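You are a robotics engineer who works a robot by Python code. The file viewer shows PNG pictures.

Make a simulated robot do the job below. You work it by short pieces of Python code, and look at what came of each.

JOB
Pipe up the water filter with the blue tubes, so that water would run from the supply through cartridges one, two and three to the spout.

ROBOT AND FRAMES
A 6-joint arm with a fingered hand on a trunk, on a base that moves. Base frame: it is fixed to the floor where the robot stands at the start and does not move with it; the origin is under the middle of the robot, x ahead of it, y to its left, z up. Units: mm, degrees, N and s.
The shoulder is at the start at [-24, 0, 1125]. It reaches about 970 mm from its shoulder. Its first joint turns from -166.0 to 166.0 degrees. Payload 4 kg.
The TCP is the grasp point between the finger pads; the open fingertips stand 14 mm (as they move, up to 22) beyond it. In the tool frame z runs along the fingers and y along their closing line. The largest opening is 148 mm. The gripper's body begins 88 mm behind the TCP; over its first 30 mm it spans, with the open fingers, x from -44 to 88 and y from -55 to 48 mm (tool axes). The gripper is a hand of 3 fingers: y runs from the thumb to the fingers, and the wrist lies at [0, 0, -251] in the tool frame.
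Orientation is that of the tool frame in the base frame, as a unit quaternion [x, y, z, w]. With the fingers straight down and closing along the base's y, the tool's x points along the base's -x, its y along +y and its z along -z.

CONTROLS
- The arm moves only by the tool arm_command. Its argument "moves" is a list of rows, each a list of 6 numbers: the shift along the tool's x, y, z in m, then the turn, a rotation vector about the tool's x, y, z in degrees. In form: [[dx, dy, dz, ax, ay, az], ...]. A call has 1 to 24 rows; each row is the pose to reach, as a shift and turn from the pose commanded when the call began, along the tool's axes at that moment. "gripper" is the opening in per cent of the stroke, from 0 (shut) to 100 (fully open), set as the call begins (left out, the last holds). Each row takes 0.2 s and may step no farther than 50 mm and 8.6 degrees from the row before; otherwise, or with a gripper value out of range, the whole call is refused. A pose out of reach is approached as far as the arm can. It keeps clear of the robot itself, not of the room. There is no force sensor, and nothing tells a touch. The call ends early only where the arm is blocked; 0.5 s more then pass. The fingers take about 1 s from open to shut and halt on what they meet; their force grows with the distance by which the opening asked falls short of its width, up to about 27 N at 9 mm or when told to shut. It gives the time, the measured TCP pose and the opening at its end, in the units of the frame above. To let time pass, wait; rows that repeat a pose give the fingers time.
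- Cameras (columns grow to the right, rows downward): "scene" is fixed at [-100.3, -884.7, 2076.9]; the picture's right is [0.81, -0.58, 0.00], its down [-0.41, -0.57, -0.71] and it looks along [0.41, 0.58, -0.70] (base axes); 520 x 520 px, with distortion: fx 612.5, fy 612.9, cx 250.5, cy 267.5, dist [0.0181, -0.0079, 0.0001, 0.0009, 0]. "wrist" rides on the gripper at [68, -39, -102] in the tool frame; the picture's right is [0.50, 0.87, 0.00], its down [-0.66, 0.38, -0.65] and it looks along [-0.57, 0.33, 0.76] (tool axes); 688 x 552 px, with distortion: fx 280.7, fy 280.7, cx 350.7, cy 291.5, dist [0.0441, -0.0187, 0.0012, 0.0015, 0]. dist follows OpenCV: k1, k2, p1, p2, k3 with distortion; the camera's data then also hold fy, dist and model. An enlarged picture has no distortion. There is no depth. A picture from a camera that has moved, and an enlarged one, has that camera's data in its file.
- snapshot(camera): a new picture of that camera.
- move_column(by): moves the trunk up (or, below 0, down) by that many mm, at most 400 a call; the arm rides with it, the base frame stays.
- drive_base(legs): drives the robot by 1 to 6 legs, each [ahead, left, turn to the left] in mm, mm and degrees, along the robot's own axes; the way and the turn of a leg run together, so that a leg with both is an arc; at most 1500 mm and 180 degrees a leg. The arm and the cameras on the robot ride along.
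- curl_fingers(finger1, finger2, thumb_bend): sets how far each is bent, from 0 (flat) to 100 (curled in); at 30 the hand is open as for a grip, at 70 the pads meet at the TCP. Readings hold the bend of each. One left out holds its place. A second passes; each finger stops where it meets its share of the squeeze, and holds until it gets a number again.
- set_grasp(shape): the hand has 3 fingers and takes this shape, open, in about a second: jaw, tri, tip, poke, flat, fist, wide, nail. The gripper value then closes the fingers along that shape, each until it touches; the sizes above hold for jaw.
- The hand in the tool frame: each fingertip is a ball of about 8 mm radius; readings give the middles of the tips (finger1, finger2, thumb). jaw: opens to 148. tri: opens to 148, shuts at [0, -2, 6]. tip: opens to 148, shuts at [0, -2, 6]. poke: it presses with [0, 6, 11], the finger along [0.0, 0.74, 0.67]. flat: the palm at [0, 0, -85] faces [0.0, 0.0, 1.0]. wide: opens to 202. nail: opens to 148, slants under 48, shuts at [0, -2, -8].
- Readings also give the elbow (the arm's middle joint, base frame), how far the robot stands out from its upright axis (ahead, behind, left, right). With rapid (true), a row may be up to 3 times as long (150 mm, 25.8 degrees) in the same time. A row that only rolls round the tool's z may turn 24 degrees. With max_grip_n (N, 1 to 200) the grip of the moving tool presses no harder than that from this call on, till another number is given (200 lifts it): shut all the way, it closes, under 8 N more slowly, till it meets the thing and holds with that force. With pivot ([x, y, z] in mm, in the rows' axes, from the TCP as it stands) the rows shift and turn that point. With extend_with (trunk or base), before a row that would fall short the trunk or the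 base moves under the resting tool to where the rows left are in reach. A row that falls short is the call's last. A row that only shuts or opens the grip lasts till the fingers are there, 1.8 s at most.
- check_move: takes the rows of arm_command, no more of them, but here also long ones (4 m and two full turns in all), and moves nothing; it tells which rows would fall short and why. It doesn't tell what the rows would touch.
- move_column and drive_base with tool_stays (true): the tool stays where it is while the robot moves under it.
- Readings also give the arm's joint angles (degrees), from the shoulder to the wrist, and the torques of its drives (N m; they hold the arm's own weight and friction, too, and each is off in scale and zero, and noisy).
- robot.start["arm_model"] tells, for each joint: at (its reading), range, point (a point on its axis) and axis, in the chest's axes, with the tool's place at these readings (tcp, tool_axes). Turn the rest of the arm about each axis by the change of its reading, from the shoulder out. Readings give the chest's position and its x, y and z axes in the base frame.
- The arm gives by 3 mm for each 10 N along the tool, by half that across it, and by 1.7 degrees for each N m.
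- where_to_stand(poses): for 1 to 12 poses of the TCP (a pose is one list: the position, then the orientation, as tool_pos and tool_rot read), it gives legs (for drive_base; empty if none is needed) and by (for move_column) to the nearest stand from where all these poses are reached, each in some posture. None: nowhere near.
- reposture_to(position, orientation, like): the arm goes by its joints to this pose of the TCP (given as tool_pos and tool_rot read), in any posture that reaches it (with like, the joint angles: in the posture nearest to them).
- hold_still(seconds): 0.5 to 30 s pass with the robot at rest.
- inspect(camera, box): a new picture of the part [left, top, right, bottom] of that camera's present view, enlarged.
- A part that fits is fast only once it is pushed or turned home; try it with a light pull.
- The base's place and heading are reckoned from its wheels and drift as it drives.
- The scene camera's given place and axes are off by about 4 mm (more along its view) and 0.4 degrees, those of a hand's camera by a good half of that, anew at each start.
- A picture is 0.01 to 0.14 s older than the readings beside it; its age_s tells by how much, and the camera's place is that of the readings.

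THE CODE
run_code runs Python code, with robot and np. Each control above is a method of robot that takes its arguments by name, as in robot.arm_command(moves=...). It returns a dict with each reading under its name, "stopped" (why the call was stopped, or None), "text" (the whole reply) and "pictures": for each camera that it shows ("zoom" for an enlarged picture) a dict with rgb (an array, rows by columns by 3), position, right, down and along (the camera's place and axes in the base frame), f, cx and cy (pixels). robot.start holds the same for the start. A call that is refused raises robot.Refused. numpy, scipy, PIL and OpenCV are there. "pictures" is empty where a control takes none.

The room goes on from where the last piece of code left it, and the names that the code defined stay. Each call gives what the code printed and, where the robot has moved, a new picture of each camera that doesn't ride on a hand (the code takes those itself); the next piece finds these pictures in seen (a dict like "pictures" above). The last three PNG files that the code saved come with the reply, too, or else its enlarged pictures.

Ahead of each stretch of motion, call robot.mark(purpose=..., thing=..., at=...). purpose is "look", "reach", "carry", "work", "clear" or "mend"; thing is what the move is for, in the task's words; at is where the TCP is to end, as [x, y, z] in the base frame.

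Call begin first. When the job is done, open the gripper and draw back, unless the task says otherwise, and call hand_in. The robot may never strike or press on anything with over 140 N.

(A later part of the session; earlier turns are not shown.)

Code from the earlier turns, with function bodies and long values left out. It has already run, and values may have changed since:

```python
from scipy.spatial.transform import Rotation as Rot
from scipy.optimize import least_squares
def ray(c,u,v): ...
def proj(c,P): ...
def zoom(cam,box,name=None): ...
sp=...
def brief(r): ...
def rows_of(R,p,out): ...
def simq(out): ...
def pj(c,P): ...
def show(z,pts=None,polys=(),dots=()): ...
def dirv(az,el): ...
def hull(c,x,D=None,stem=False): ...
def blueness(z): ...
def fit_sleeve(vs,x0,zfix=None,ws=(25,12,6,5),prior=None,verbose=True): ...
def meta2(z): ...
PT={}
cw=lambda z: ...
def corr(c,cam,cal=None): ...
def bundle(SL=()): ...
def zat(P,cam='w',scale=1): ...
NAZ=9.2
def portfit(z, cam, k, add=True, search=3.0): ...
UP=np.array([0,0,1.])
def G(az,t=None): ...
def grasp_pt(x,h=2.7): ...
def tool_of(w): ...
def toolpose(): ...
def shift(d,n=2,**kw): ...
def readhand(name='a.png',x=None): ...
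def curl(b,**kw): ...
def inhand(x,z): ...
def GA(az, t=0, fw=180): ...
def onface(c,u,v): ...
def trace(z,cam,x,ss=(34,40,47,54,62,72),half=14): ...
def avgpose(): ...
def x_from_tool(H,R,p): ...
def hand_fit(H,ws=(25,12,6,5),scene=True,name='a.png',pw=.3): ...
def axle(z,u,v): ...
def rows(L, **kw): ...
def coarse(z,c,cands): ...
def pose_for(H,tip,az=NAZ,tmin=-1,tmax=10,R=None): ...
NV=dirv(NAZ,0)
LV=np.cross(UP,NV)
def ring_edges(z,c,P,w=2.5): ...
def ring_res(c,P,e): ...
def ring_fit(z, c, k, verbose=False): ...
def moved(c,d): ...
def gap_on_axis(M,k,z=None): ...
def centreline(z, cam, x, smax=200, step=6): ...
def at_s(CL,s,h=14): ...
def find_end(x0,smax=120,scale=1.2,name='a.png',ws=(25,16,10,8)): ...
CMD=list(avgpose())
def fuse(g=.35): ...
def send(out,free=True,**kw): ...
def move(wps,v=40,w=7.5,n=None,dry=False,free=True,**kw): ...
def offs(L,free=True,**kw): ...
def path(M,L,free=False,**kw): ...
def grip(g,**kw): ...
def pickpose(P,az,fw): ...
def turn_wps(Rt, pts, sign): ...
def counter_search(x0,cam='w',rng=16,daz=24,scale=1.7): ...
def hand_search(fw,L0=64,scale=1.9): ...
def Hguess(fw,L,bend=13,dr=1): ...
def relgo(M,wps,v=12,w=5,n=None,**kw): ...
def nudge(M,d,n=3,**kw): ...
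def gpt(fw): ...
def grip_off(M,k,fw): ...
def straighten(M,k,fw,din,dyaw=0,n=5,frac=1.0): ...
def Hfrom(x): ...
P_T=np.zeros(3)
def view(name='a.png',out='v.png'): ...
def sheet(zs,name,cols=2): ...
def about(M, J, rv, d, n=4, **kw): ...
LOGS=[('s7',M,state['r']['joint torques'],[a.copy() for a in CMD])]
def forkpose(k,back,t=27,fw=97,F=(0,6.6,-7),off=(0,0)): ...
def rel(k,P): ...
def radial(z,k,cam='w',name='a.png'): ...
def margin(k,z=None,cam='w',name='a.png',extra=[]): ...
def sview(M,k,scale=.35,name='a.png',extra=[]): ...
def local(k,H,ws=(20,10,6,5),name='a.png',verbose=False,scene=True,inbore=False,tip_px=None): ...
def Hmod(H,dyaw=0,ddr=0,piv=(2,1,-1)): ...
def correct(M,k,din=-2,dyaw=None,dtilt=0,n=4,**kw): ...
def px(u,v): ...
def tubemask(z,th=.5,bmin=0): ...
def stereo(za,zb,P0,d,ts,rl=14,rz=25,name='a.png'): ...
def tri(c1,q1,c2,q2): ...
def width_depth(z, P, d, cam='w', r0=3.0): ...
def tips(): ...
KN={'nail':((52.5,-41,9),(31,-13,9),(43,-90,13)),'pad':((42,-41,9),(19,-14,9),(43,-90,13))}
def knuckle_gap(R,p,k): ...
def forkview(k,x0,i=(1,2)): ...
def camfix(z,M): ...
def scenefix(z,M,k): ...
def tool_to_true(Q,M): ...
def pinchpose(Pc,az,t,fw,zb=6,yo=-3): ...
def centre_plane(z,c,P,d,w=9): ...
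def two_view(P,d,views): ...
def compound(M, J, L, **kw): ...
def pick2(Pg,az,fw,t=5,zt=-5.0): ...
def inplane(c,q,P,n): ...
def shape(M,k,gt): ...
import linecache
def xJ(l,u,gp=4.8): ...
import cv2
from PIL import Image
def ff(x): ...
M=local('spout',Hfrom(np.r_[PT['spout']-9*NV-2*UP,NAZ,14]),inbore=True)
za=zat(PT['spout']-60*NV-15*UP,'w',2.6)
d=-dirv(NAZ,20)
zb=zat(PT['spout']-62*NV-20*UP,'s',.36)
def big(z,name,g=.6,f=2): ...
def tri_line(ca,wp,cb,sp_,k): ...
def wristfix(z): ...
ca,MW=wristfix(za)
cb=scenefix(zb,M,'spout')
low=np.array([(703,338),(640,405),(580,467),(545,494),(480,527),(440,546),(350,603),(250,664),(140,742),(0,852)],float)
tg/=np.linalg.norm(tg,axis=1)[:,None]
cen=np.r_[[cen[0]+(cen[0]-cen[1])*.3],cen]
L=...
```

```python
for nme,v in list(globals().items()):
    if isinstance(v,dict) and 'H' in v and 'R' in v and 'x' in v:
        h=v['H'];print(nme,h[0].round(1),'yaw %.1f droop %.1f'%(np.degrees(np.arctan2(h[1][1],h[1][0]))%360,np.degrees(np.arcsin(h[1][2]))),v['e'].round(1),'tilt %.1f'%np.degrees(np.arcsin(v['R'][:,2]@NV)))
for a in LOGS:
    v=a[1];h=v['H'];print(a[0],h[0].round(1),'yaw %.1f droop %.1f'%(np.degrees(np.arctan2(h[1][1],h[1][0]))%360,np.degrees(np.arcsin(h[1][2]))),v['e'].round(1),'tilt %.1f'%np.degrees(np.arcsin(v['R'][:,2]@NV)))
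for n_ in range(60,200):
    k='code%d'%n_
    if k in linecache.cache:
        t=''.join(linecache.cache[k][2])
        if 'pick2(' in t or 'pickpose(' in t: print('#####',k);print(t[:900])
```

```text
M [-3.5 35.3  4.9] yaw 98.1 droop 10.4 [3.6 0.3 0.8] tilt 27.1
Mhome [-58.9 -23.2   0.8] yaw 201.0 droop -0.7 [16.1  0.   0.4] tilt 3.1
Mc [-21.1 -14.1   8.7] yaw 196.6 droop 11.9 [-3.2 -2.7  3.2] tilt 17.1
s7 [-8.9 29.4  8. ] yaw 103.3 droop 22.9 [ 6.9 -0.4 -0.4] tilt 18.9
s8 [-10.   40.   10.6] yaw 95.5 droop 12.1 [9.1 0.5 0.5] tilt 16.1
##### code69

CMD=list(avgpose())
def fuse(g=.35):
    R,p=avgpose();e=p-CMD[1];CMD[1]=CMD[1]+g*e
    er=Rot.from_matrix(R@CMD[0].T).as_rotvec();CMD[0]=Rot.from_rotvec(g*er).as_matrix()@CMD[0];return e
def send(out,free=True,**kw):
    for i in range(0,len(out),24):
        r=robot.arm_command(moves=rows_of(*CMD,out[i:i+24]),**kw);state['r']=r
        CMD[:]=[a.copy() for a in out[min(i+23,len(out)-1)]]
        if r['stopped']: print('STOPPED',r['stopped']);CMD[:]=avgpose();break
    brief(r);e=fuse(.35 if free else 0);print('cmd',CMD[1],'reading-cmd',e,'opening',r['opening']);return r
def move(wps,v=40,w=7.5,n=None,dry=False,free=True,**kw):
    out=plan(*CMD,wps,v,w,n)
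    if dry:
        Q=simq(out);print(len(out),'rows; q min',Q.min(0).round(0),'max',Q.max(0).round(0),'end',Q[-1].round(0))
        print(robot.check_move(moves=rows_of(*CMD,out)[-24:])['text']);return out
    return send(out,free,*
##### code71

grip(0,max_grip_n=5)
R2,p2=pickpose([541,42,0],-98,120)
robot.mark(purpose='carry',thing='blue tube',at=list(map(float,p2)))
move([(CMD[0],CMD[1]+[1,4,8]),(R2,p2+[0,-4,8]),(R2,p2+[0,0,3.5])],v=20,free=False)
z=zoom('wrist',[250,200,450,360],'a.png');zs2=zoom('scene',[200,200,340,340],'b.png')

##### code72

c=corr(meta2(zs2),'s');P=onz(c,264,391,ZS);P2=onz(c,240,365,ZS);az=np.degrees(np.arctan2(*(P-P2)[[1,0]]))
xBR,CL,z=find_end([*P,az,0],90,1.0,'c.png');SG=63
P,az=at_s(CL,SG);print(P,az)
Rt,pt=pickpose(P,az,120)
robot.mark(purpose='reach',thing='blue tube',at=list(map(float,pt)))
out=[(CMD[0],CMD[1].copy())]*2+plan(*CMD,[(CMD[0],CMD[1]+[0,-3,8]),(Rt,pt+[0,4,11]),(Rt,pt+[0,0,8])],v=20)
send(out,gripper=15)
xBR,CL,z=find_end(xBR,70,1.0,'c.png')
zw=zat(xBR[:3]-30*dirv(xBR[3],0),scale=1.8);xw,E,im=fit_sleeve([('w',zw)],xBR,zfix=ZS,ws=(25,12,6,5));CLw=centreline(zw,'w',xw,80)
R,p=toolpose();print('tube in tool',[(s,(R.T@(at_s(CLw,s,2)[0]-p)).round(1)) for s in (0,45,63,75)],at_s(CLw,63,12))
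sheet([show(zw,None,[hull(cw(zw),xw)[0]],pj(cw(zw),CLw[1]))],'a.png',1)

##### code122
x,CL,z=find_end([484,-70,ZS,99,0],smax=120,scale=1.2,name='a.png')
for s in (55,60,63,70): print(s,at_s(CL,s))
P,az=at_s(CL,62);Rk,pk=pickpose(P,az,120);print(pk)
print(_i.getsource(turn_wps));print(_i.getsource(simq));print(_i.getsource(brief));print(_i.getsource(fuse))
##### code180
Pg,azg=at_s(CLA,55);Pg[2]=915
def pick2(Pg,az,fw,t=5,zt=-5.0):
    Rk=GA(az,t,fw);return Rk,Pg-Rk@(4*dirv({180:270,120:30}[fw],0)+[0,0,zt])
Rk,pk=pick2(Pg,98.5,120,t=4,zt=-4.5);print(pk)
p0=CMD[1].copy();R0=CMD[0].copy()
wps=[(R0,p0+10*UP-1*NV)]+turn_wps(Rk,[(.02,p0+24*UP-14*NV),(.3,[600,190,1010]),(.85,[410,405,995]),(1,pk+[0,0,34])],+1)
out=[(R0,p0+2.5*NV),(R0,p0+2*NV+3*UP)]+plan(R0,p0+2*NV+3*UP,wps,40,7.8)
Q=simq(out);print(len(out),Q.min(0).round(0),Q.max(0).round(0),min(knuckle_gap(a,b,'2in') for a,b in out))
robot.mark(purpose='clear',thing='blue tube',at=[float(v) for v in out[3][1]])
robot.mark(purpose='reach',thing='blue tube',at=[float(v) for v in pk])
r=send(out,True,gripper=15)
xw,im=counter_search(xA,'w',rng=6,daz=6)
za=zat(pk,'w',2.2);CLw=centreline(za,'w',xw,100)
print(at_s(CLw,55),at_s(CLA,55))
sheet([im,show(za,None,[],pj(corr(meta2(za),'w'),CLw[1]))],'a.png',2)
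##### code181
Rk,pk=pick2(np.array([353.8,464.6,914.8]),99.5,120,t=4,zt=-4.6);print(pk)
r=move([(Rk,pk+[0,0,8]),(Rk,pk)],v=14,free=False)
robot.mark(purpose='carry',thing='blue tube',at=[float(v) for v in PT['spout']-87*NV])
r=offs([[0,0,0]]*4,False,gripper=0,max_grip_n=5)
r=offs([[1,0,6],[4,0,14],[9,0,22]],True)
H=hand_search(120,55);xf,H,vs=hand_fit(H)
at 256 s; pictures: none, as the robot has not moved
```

```python
Rg=GA(NAZ,20,107);Pj=PT['spout']-62*NV-.4*LV-14.1*UP
Ct=np.array([0,-1,-7.3])
pg=Pj-2.6*LV-Rg@Ct
ph=pg-17*Rg[:,2]
print(rel('spout',pg),rel('spout',ph),knuckle_gap(Rg,pg,'spout'))
robot.mark(purpose='mend',thing='blue tube',at=[float(v) for v in pg])
r=relgo(MW,[(Rg,ph)],v=8,w=4,gripper=17)
za=zat(PT['spout']-60*NV-15*UP,'w',2.4);zb=zat(PT['spout']-62*NV-20*UP,'s',.36)
ca,MW=wristfix(za);cb=scenefix(zb,M,'spout')
print(rel('spout',MW['p']),[rel('spout',MW['p']+MW['R']@t).round(1) for t in np.array(r['fingertips'])])
sheet([show(za,None,[],pj(ca,L)),show(zb,None,[],pj(cb,L))],'a.png',2)
```

```text
[-58.6   -2.71 -20.63] [-64.42  -2.71  -4.66] 23.229401359645607
{'stopped': None, 'clock': 258.2, 'tool_pos': [647.8, 332.4, 960.5], 'bend': [68.0, 69.0, 56.0], 'fingertips': [[17.9, 11.0, -8.1], [-18.4, 11.5, -8.0], [0.3, -20.2, -9.4]], 'joint angles': [-34.8, 28.3, 0.0, 72.4, -18.5, 53.1, 16.2], 'joint torques': [-2.52, -18.03, 0.63, -8.96, -0.54, -0.49, 0.04]}
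cmd [648.64 332.34 961.5 ] reading-cmd [-0.66 -0.17 -0.89] opening 25.9
rings ['spout', '1in', '1out', '3in', '3out', '2in'] [ 0.39  1.03 -0.41  0.04  0.01 -0.  ]
[-64.91  -3.01  -4.94] [array([-62.7,  17.3,   4.4]), array([-52.3, -17.2,   8.2]), array([-86.4,  -8.6,  -2.7])]
at 258 s; pictures: scene, a.png
```

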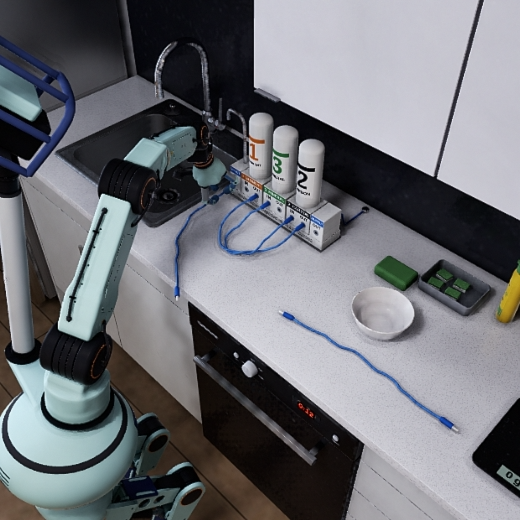

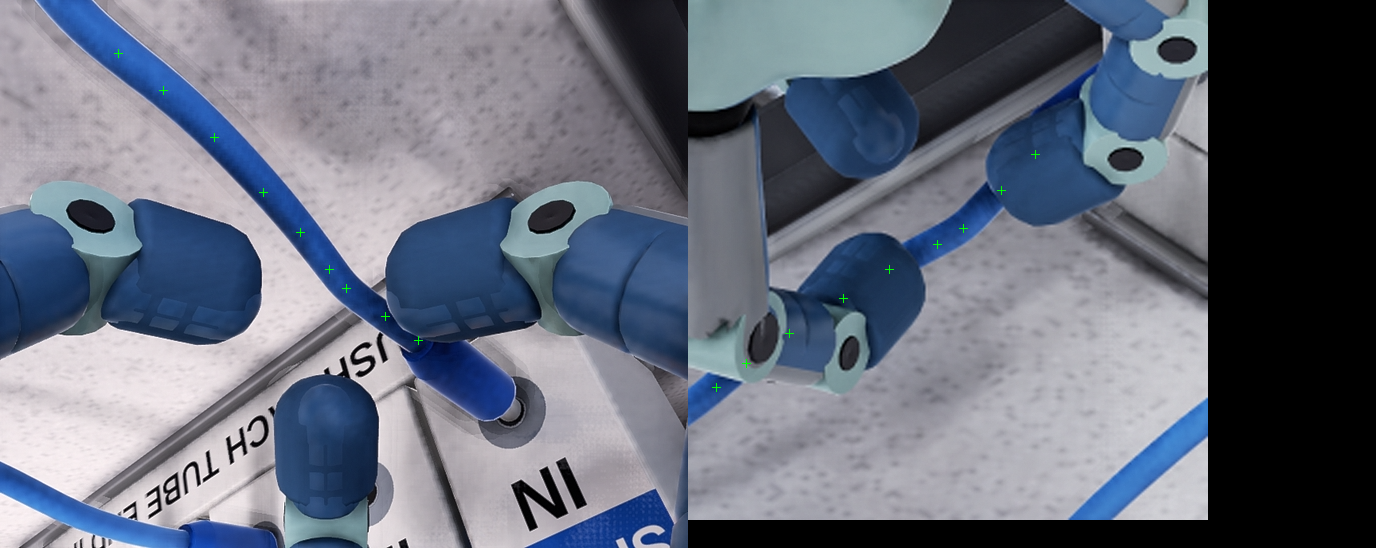

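```python
pg2=pg+1.0*Rg[:,2]
r=relgo(MW,[(Rg,pg2)],v=7,w=4)
za=zat(PT['spout']-45*NV-10*UP,'w',2.0);ca,MW=wristfix(za)
print(rel('spout',MW['p']),rel('spout',pg2),[rel('spout',MW['p']+MW['R']@t).round(1) for t in np.array(r['fingertips'])])
zb=zat(PT['spout']-62*NV-20*UP,'s',.36);cb=scenefix(zb,M,'spout')
sheet([show(za,None,[],pj(ca,L)),show(zb,None,[],pj(cb,L))],'a.png',2)
```

```text
{'stopped': None, 'clock': 259.6, 'tool_pos': [655.0, 333.0, 945.0], 'bend': [68.0, 69.0, 56.0], 'fingertips': [[17.9, 11.0, -8.1], [-18.4, 11.5, -8.0], [0.3, -20.2, -9.4]], 'joint angles': [-34.3, 30.0, 0.0, 72.1, -18.6, 51.5, 16.3], 'joint torques': [-2.43, -18.92, -0.01, -9.11, -0.45, -0.49, -0.02]}
cmd [655.13 333.7  944.86] reading-cmd [-0.02 -1.51 -0.24] opening 25.9
rings ['spout', '1in', '1out', '3in', '3out', '2in'] [-0.1   2.15 -0.48  0.04  0.04 -0.11]
[-58.48  -3.68 -21.53] [-58.26  -2.71 -21.57] [array([-56.2,  16.7, -12.2]), array([-45.9, -17.9,  -8.4]), array([-79.9,  -9.2, -19.3])]
at 260 s; pictures: scene, a.png
```

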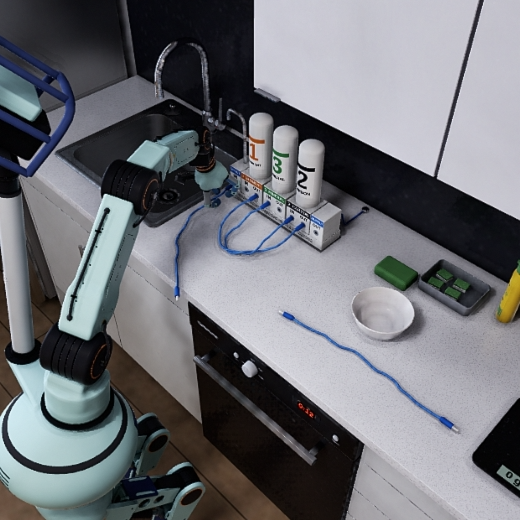

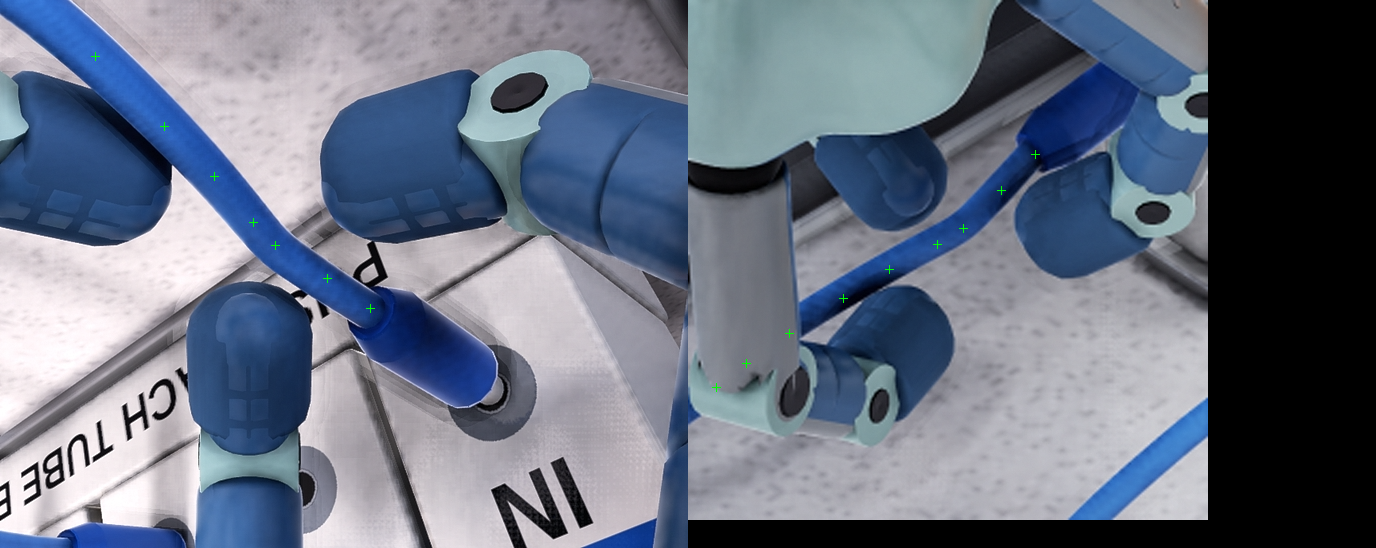

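```python
r=path(MW,[(1.2,1.2,.4),(1.6,1.5,.5),(1.6,1.5,.5),(1.6,1.5,.5)],gripper=0,max_grip_n=5)
M=local('spout',Hfrom(np.r_[PT['spout']-9*NV-2*UP,NAZ,10]),inbore=True)
print(r['fingertips']);shape(M,'spout',np.array([1,-1,-7.]))
sheet([zat(M['p']+10*NV,'w',1.8),zat(M['p']+10*NV,'s',.4)],'b.png',2)
```

```text
{'stopped': None, 'clock': 260.9, 'tool_pos': [657.4, 336.5, 945.1], 'bend': [72.0, 72.0, 62.0], 'fingertips': [[9.3, 6.0, -6.0], [-11.3, 7.1, -5.9], [0.0, -11.7, -6.6]], 'joint angles': [-34.4, 30.4, 0.0, 71.4, -18.5, 51.8, 16.2], 'joint torques': [-3.0, -18.14, 0.29, -8.48, -0.36, -0.48, 0.04]}
cmd [656.47 335.44 945.36] reading-cmd [ 0.56  0.05 -0.95] opening 2.7
spout tip (in,left,up) [2.83 0.39 0.36] front gap 9.0 yaw -0.9 el 9.9 | cam [0.53 1.09 0.05] bias -1.6 rings ['spout', '1in', '1out', '3in'] edges 142 28
  in hand [-12.27  49.53  -2.4 ] yaw 107.7 droop 10.2  TCP to face 56.0  knuckle to face 20.8
spout view angle 27.8 tan 0.53
[[9.3, 6.0, -6.0], [-11.3, 7.1, -5.9], [0.0, -11.7, -6.6]]
tip [2.8 0.4 0.4] rear [-38.3   1.   -6.8] grip [-59.6  -1.4 -15.3] bow [1.8 3.1] link yaw/el [ 6.4 21.6]
at 261 s; pictures: scene, a.png, b.png
```

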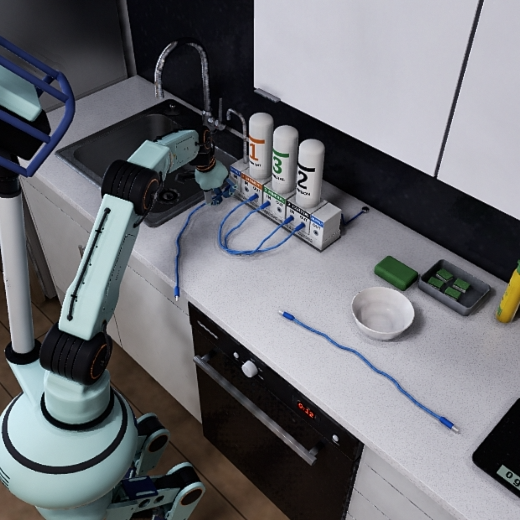

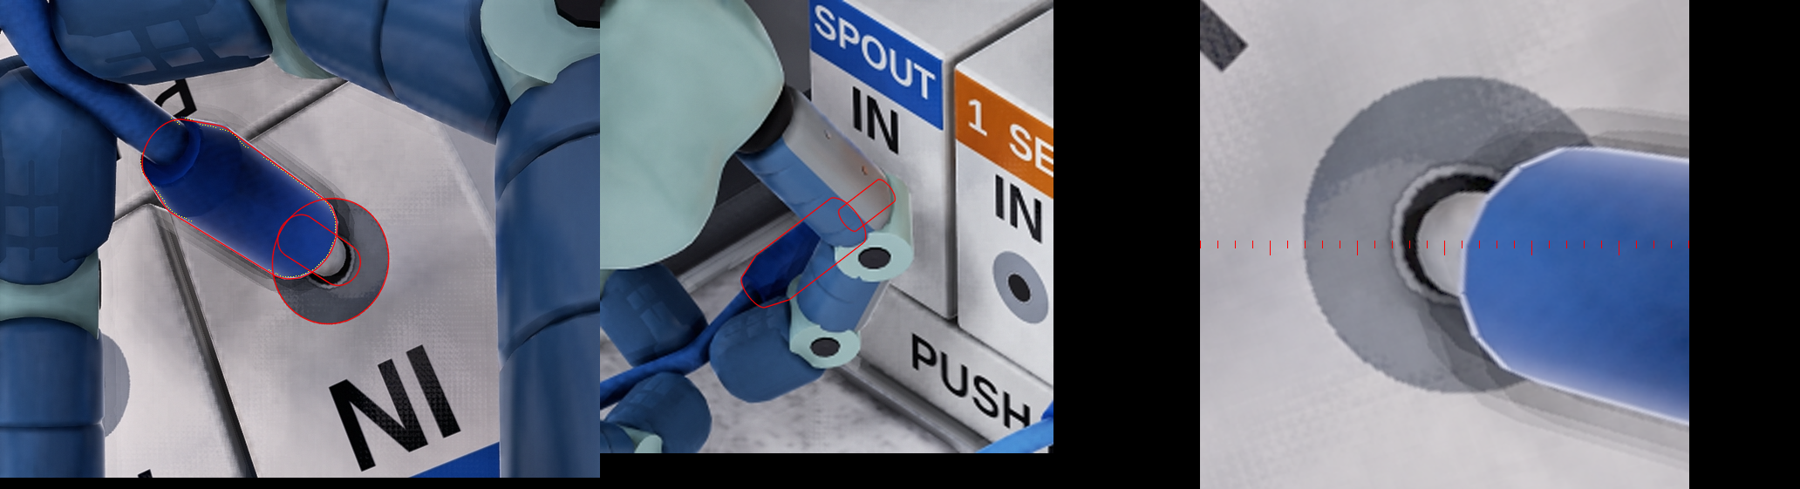

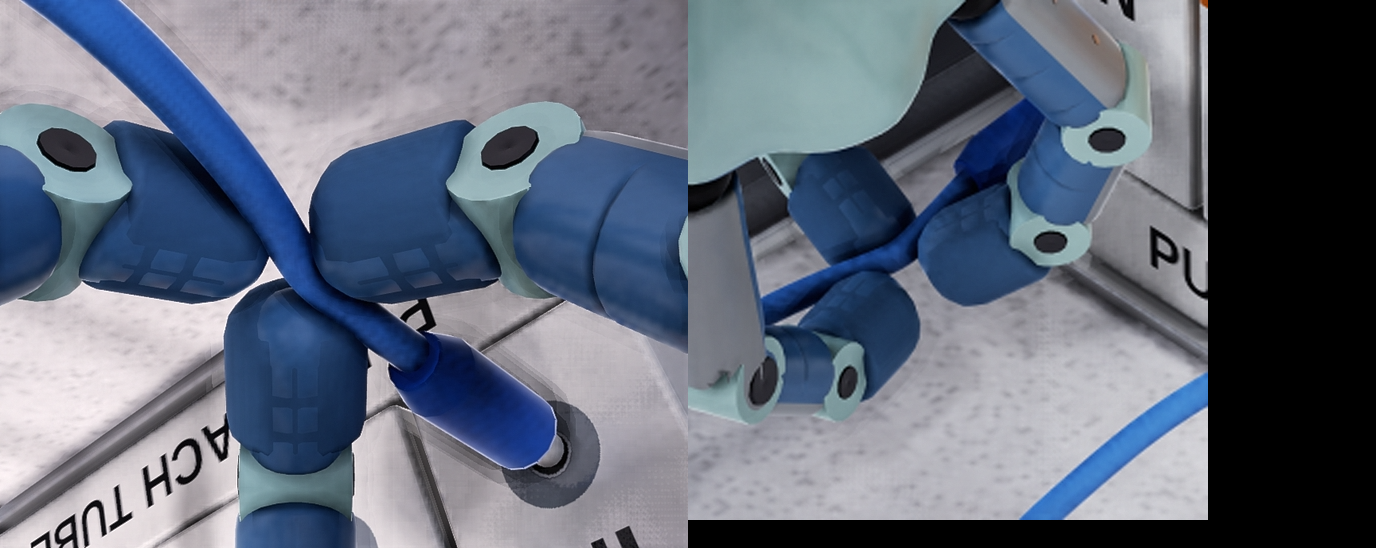

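```python
gt=np.array([1.5,0,-9.]);shape(M,'spout',gt)
G=M['p']+M['R']@gt
def compound2(M,J,L,dry=False,**kw):
    R,p=CMD;out=[]
    for a,b,c_,t,y,ro in L:
        Q=Rot.from_rotvec(np.radians(ro*NV)).as_matrix()@Rot.from_rotvec(np.radians(y*UP)).as_matrix()@Rot.from_rotvec(np.radians(-t*LV)).as_matrix();pn=J+Q@(M['p']-J)+a*NV+b*LV+c_*UP;out.append((Q@R,p+pn-M['p']))
    if dry:
        print(simq(out)[-1].round(1),'knuckle',round(knuckle_gap(Q@M['R'],pn,'spout'),1),'z',(Q@M['R'])[:,2].round(3),robot.check_move(moves=rows_of(*CMD,out))['text'].split('\n')[0]);return out
    return send(out,False,**kw)
for ro in (0,5,10):
    compound2(M,G,[(12*f,.8*f,13.4*f,-19.5*f,-5.5*f,ro*f) for f in (.2,.4,.6,.8,1)],dry=True)
```

```text
tip [2.8 0.4 0.4] rear [-38.3   1.   -6.8] grip [-59.5  -0.6 -13.1] bow [1.3 1.7] link yaw/el [ 4.3 16.5]
[-31.3  52.9   0.   22.9  -6.   94.2   9.8   0. ] knuckle -0.6 z [ 0.01 -0.   -1.  ] every row is in reach
[-29.6  48.6   0.   31.3  -1.   88.2   8.5   0. ] knuckle -0.6 z [-0.    0.08 -1.  ] every row is in reach
[-27.8  45.8   0.   37.    4.2  83.8   6.3   0. ] knuckle -0.6 z [-0.02  0.17 -0.99] every row is in reach
at 261 s; pictures: scene
```

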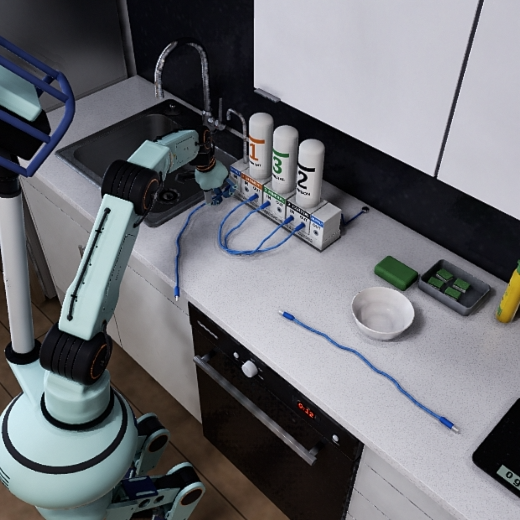

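```python
robot.mark(purpose='work',thing='blue tube',at=[float(v) for v in CMD[1]+13*UP])
r=compound2(M,G,[(a,.6*f,13.1*f,-18*f,-5*f,5*f) for a,f in ((0,.08),(0,.25),(0,.45),(0.2,.65),(.6,.85),(1.2,1),(2,1))],max_grip_n=15)
M=local('spout',Hfrom(np.r_[PT['spout']-7*NV,NAZ,0]),inbore=True)
print(r['fingertips']);shape(M,'spout',gt)
sheet([zat(M['p']+10*NV,'w',1.8),zat(M['p']+10*NV,'s',.4)],'b.png',2)
```

```text
{'stopped': None, 'clock': 262.6, 'tool_pos': [654.9, 336.5, 956.3], 'bend': [74.0, 74.0, 62.0], 'fingertips': [[9.1, 4.3, -8.6], [-9.3, 3.6, -7.8], [0.0, -10.5, -8.4]], 'joint angles': [-30.1, 43.1, 0.0, 42.5, -1.8, 81.3, 9.0], 'joint torques': [-1.59, -20.67, 0.37, -10.92, -0.36, -0.9, -0.01]}
cmd [655.4  336.61 957.68] reading-cmd [-1.03 -0.6  -1.5 ] opening 3.7
spout tip (in,left,up) [2.71 0.25 0.14] front gap 9.3 yaw -3.3 el -0.9 | cam [ 1.82  2.35 -0.96] bias -1.5 rings ['spout', '1in', '3in'] edges 196 50
  in hand [-7.95 47.99 -8.83] yaw 104.8 droop 2.3  TCP to face 57.6  knuckle to face 10.6
spout view angle 43.6 tan 0.95
[[9.1, 4.3, -8.6], [-9.3, 3.6, -7.8], [0.0, -10.5, -8.4]]
tip [2.7 0.2 0.1] rear [-38.9   2.6   0.8] grip [-58.2   0.8  -1. ] bow [2.  1.4] link yaw/el [5.5 5.2]
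at 263 s; pictures: scene, a.png, b.png
```

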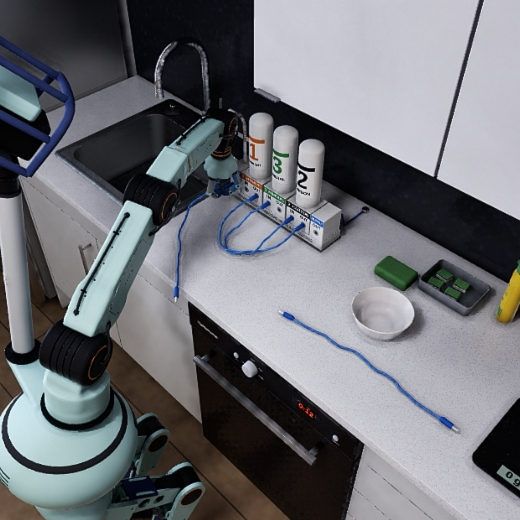

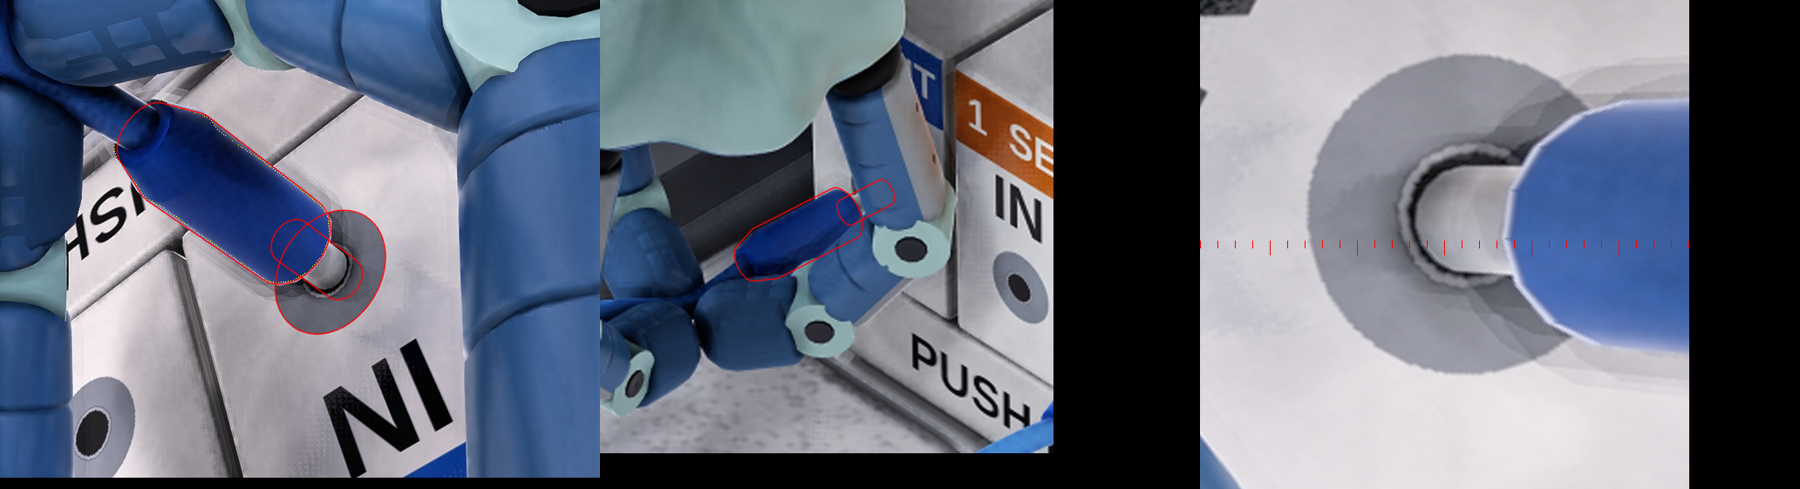

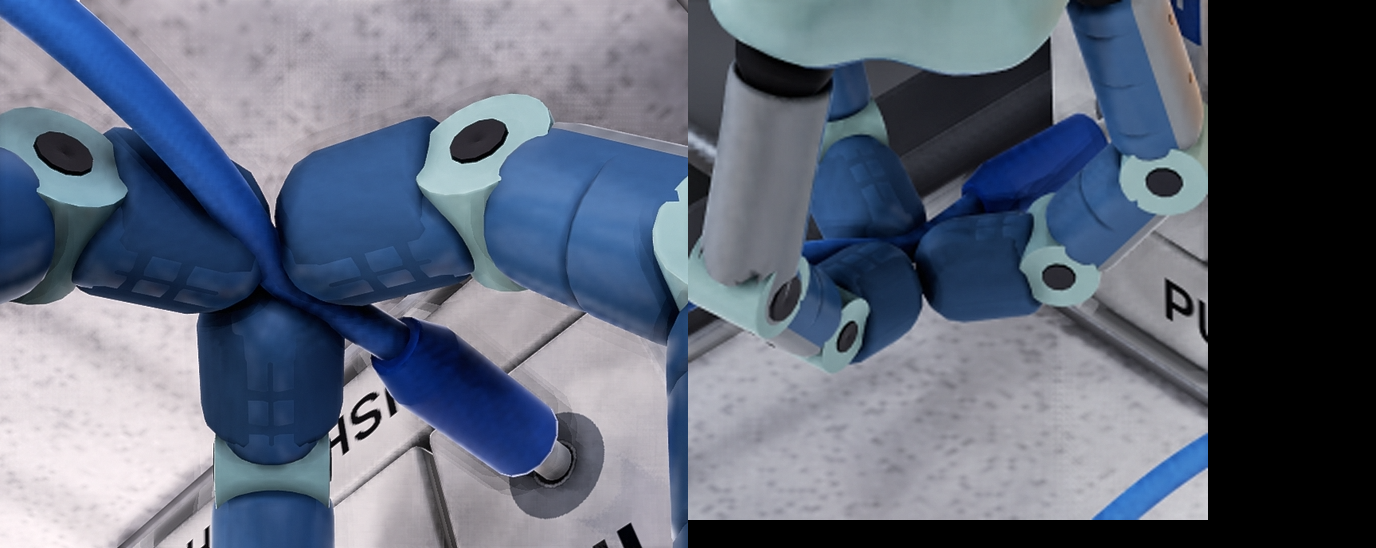

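```python
za=zat(M['p']+10*NV,'w',1.2);zb=zat(M['p']+12*NV+8*UP,'s',.2);ca=camfix(za,M);cb=scenefix(zb,M,'spout')
n=dirv(M['x'][3],M['x'][4]);J=M['x'][:3]-29.7*n;G=M['p']+M['R']@gt
gam=lambda z,g=.55:dict(z,rgb=(255*(z['rgb']/255.)**g).astype(np.uint8))
sheet([show(gam(za),None,[hull(ca,M['x'])[0]],pj(ca,np.linspace(J,G,4))),show(gam(zb),None,[hull(cb,M['x'])[0]],pj(cb,np.linspace(J,G,4)))],'a.png',2)
```

```text
at 263 s; pictures: a.png
```

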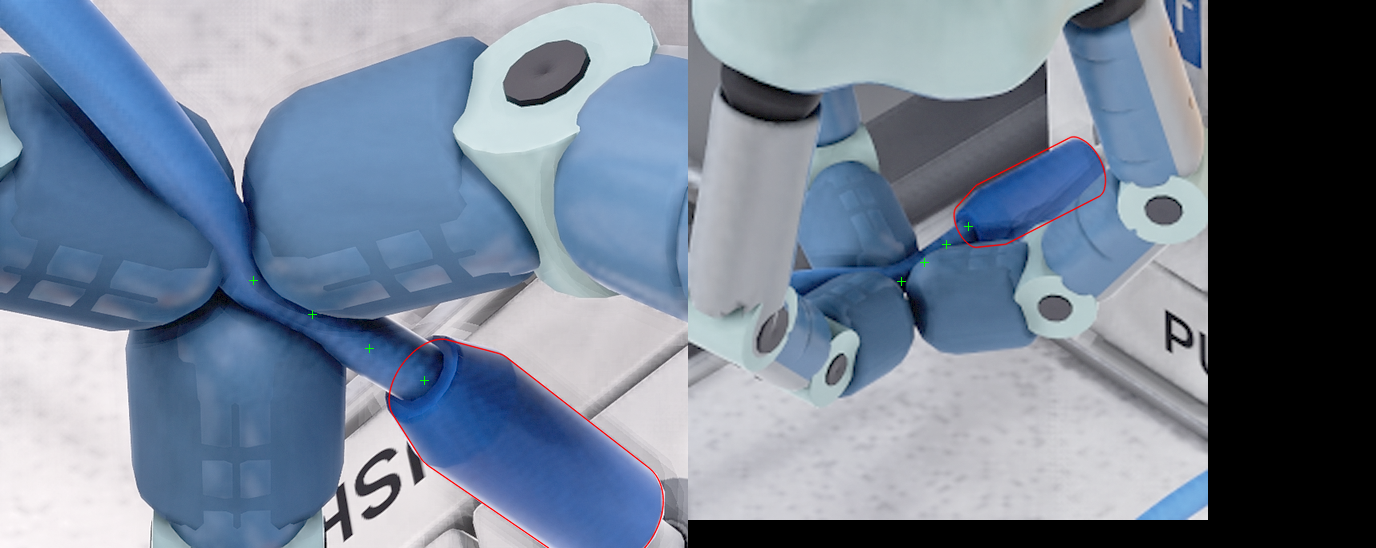

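```python
Gm,e_=tri(ca,(247,288),cb,(903-688,274));print(rel('spout',Gm),e_,M['R'].T@(Gm-M['p']))
print(rel('spout',tri(ca,(423,378),cb,(968-688,226))[0]))
gt=M['R'].T@(Gm-M['p']);shape(M,'spout',gt)
for t,y in ((0,-4),(-2,-4),(0,-6)):
    compound2(M,Gm,[(0,-1,0,t,y,0)],dry=True)
```

```text
[-58.4    0.42   0.55] 0.8225915635753387 [  1.31  -0.23 -10.55]
[-38.99   2.65   0.67]
tip [2.7 0.2 0.1] rear [-38.9   2.6   0.8] grip [-58.4   0.4   0.6] bow [2.3 0.4] link yaw/el [6.5 0.7]
[-30.1  42.7   0.   42.9  -2.   80.9  12.7   0. ] knuckle 13.8 z [ 0.02  0.08 -1.  ] every row is in reach
[-29.8  45.2   0.   38.2  -1.1  85.   12.4   0. ] knuckle 12.8 z [-0.01  0.08 -1.  ] every row is in reach
[-30.1  42.6   0.   43.3  -2.1  80.6  14.8   0. ] knuckle 15.4 z [ 0.03  0.08 -1.  ] every row is in reach
at 263 s; pictures: scene
```

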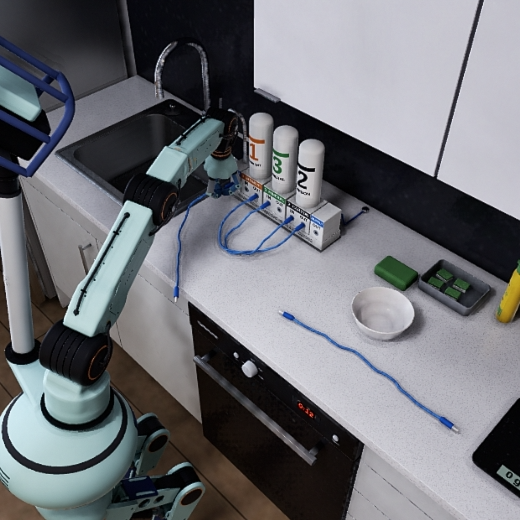

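```python
robot.mark(purpose='work',thing='blue tube',at=[float(v) for v in CMD[1]+5*NV])
r=compound2(M,Gm,[(0.3,-.2,-.2,-.3,-3.2,0),(1,-.4,-.5,-.7,-6.5,0),(3,-.4,-.5,-.7,-6.5,0),(5,-.4,-.5,-.7,-6.5,0)])
M=local('spout',Hfrom(np.r_[PT['spout']-6*NV,NAZ,0]),inbore=True)
print(r['fingertips']);shape(M,'spout',gt)
```

```text
{'stopped': None, 'clock': 263.8, 'tool_pos': [659.0, 335.5, 956.5], 'bend': [74.0, 74.0, 62.0], 'fingertips': [[9.1, 4.3, -8.6], [-9.3, 3.6, -7.8], [0.0, -10.5, -8.4]], 'joint angles': [-29.8, 44.2, 0.0, 40.5, -1.5, 82.2, 15.0], 'joint torques': [-0.57, -21.06, 0.23, -10.82, -0.54, -1.6, 0.01]}
cmd [660.24 336.91 957.18] reading-cmd [-1.31 -0.61 -0.7 ] opening 3.4
spout tip (in,left,up) [5.64 0.18 0.21] front gap 6.3 yaw -1.4 el 2.1 | cam [ 0.57  0.54 -2.26] bias -1.8 rings ['spout', '1in', '3in'] edges 205 43
  in hand [-2.35 47.78 -9.25] yaw 96.4 droop -0.5  TCP to face 53.9  knuckle to face 11.5
spout view angle 47.9 tan 1.11
[[9.1, 4.3, -8.6], [-9.3, 3.6, -7.8], [0.0, -10.5, -8.4]]
tip [5.6 0.2 0.2] rear [-36.    1.2  -1.3] grip [-54.5  -0.2  -0.4] bow [ 1.3 -1.1] link yaw/el [ 4.3 -2.9]
at 264 s; pictures: scene, a.png
```

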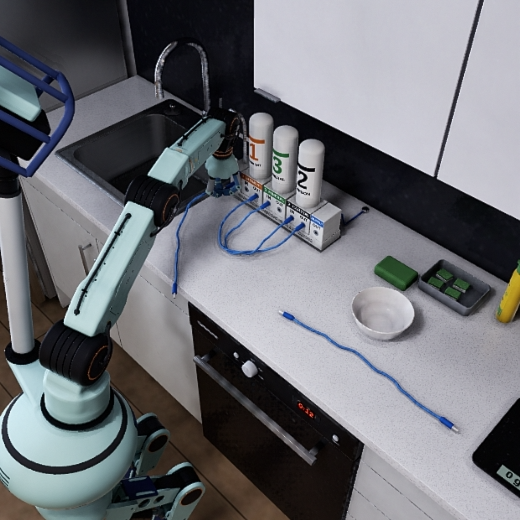

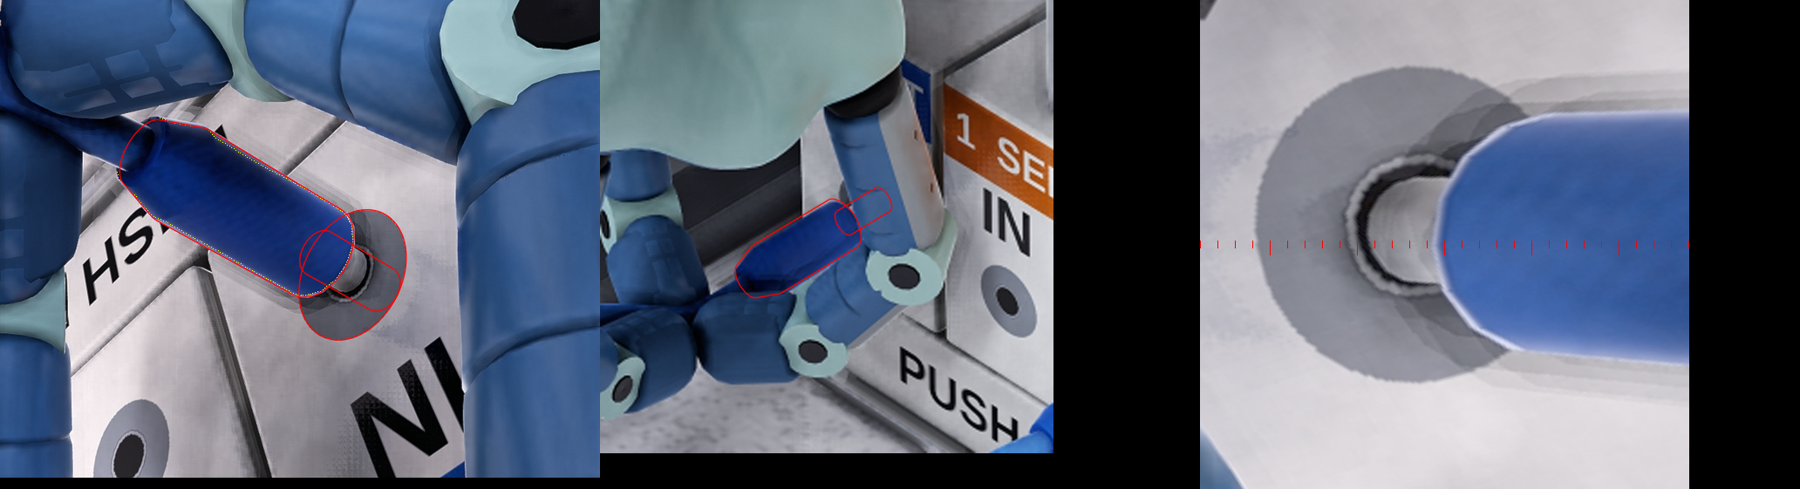

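```python
G=M['p']+M['R']@gt
compound2(M,G,[(10,0,0,2,-2.5,0)],dry=True)
robot.mark(purpose='work',thing='blue tube',at=[float(v) for v in CMD[1]+11*NV])
r=compound2(M,G,[(1.5,0,.3,2,-2.5,0),(4,0,.4,2,-2.5,0),(7.5,0,.4,2,-2.5,0),(11,0,.4,2,-2.5,0)])
M=local('spout',Hfrom(np.r_[PT['spout']-2*NV,NAZ,0]),inbore=True)
print(r['fingertips']);shape(M,'spout',gt)
```

```text
[-29.9  45.2   0.   38.3  -2.7  81.6  17.5   0. ] knuckle 4.6 z [ 0.05  0.09 -0.99] every row is in reach
{'stopped': None, 'clock': 264.9, 'tool_pos': [668.2, 339.4, 956.8], 'bend': [74.0, 74.0, 62.0], 'fingertips': [[10.2, 2.3, -8.7], [-9.4, 1.5, -8.9], [0.0, -10.5, -8.4]], 'joint angles': [-29.9, 45.3, 0.0, 38.4, -2.5, 81.6, 17.4], 'joint torques': [0.52, -21.98, 0.19, -12.61, -1.44, -3.43, 0.05]}
cmd [671.45 338.68 957.61] reading-cmd [-3.19 -0.28 -1.56] opening 3.7
spout tip (in,left,up) [11.96  0.05  0.26] front gap 0.0 yaw 0.0 el 0.6 | cam [ 1.27  1.64 -1.01] bias -1.8 rings ['1in', '3in'] edges 175 41
  in hand [-0.4  44.04 -8.05] yaw 92.9 droop 2.9  TCP to face 43.5  knuckle to face 4.2
spout view angle 50.0 tan 1.19
[[10.2, 2.3, -8.7], [-9.4, 1.5, -8.9], [0.0, -10.5, -8.4]]
tip [12.   0.   0.3] rear [-29.7   0.   -0.2] grip [-44.4  -0.5  -0.2] bow [ 0.4 -0.1] link yaw/el [ 2.1 -0.1]
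at 265 s; pictures: scene, a.png
```

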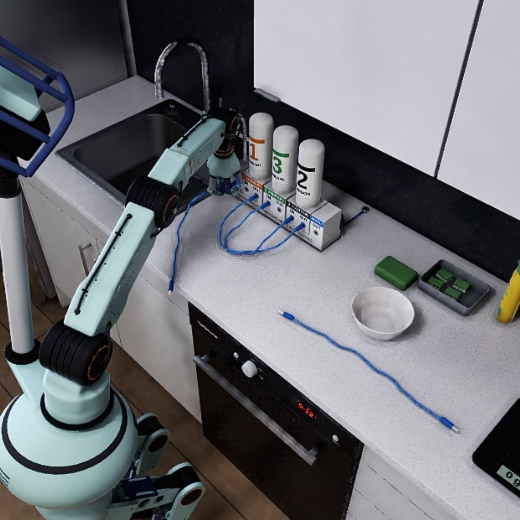

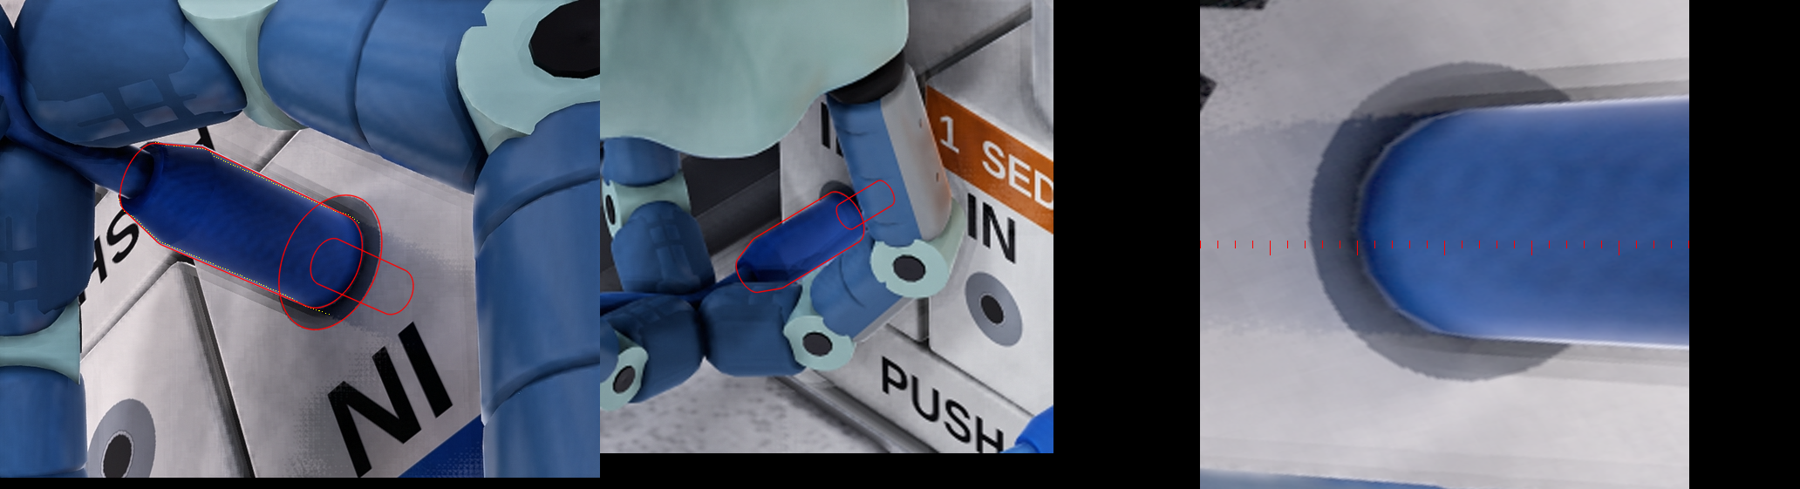

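```python
robot.mark(purpose='work',thing='blue tube',at=[float(v) for v in CMD[1]-14*NV])
r=path(M,[(-5,0,0),(-10,0,0),(-14,0,0)])
M=local('spout',Hfrom(np.r_[PT['spout']-.5*NV,NAZ,0]),inbore=True)
print(r['fingertips'])
zt_=zoom('scene',[140,170,270,300]);sheet([zt_,zoom('scene',[145,255,205,315])],'b.png',2)
```

```text
{'stopped': None, 'clock': 266.0, 'tool_pos': [660.9, 337.2, 957.6], 'bend': [74.0, 74.0, 63.0], 'fingertips': [[10.3, 4.4, -7.7], [-8.3, 4.0, -8.8], [-0.4, -8.3, -9.0]], 'joint angles': [-30.1, 42.1, 0.0, 44.2, -2.7, 78.7, 17.9], 'joint torques': [-5.26, -20.79, -0.04, -7.52, 0.77, 1.33, 0.03]}
cmd [657.63 336.45 957.61] reading-cmd [ 3.82 -0.24 -0.07] opening 2.6
spout tip (in,left,up) [11.63 -0.09 -0.25] front gap 0.4 yaw -0.9 el -2.3 | cam [ 0.17  1.25 -1.41] bias -1.5 rings ['1in', '3in'] edges 169 39
  in hand [ 0.3  51.5  -5.87] yaw 93.9 droop 5.9  TCP to face 51.3  knuckle to face 12.2
spout view angle 48.2 tan 1.12
[[10.3, 4.4, -7.7], [-8.3, 4.0, -8.8], [-0.4, -8.3, -9.0]]
at 266 s; pictures: scene, a.png, b.png
```

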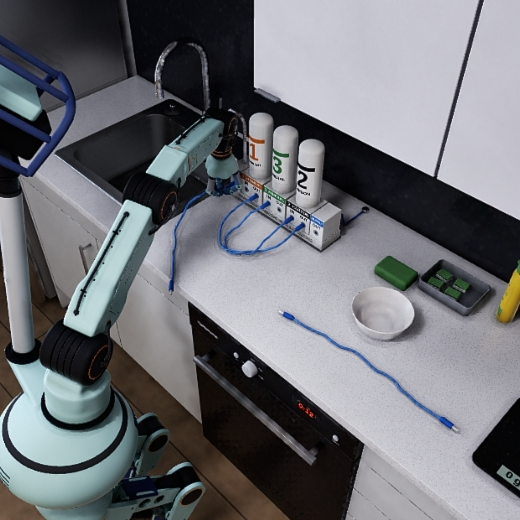

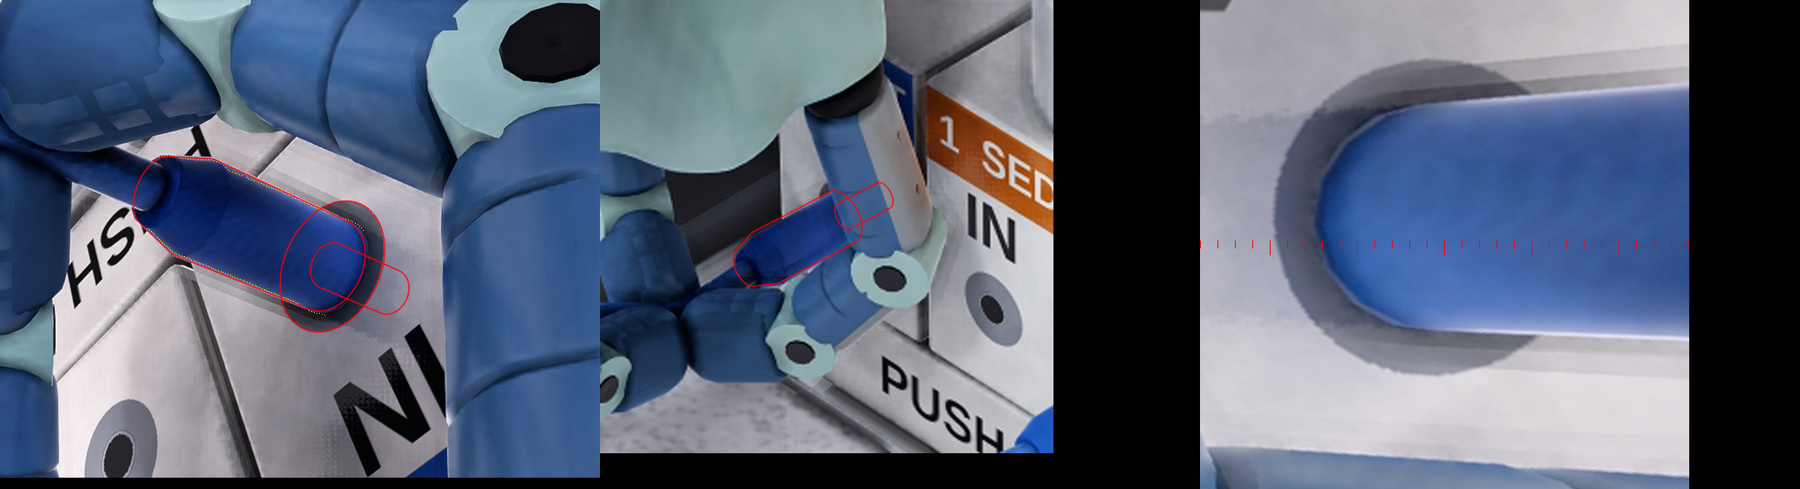

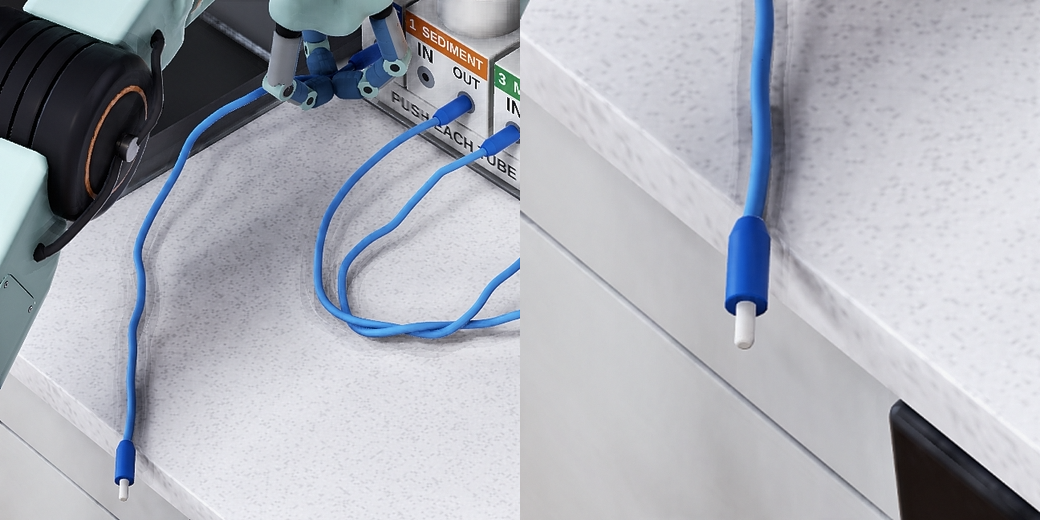

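```python
print(KN)
G=M['p']+M['R']@gt
robot.mark(purpose='clear',thing='blue tube',at=[float(v) for v in CMD[1]-25*NV+30*UP])
r=compound2(M,G,[(4.5,0,0,0,0,0),(4.5,0,-1,0,0,0),(1,-1,-2,1,7,0),(-6,-3,-1,2,14,0),(-12,-4,6,3,20,0),(-18,-4,18,3,22,0),(-26,-6,32,3,22,0)],gripper=18)
zt_=zoom('scene',[140,170,270,300]);sheet([zt_,zoom('scene',[145,255,205,315]),robot.snapshot(camera='wrist')['pictures']['wrist']],'b.png',3)
```

```text
{'nail': ((52.5, -41, 9), (31, -13, 9), (43, -90, 13)), 'pad': ((42, -41, 9), (19, -14, 9), (43, -90, 13))}
{'stopped': None, 'clock': 267.9, 'tool_pos': [635.2, 327.0, 990.5], 'bend': [68.0, 68.0, 56.0], 'fingertips': [[18.9, 11.0, -8.0], [-19.2, 10.8, -8.0], [0.2, -21.3, -7.0]], 'joint angles': [-30.2, 33.3, 0.0, 55.7, -0.9, 74.4, -4.3], 'joint torques': [-2.35, -18.99, 0.55, -9.76, 0.0, -0.01, -0.02]}
cmd [633.44 327.07 989.67] reading-cmd [ 1.4  -0.98  0.17] opening 27.6
at 268 s; pictures: scene, b.png
```

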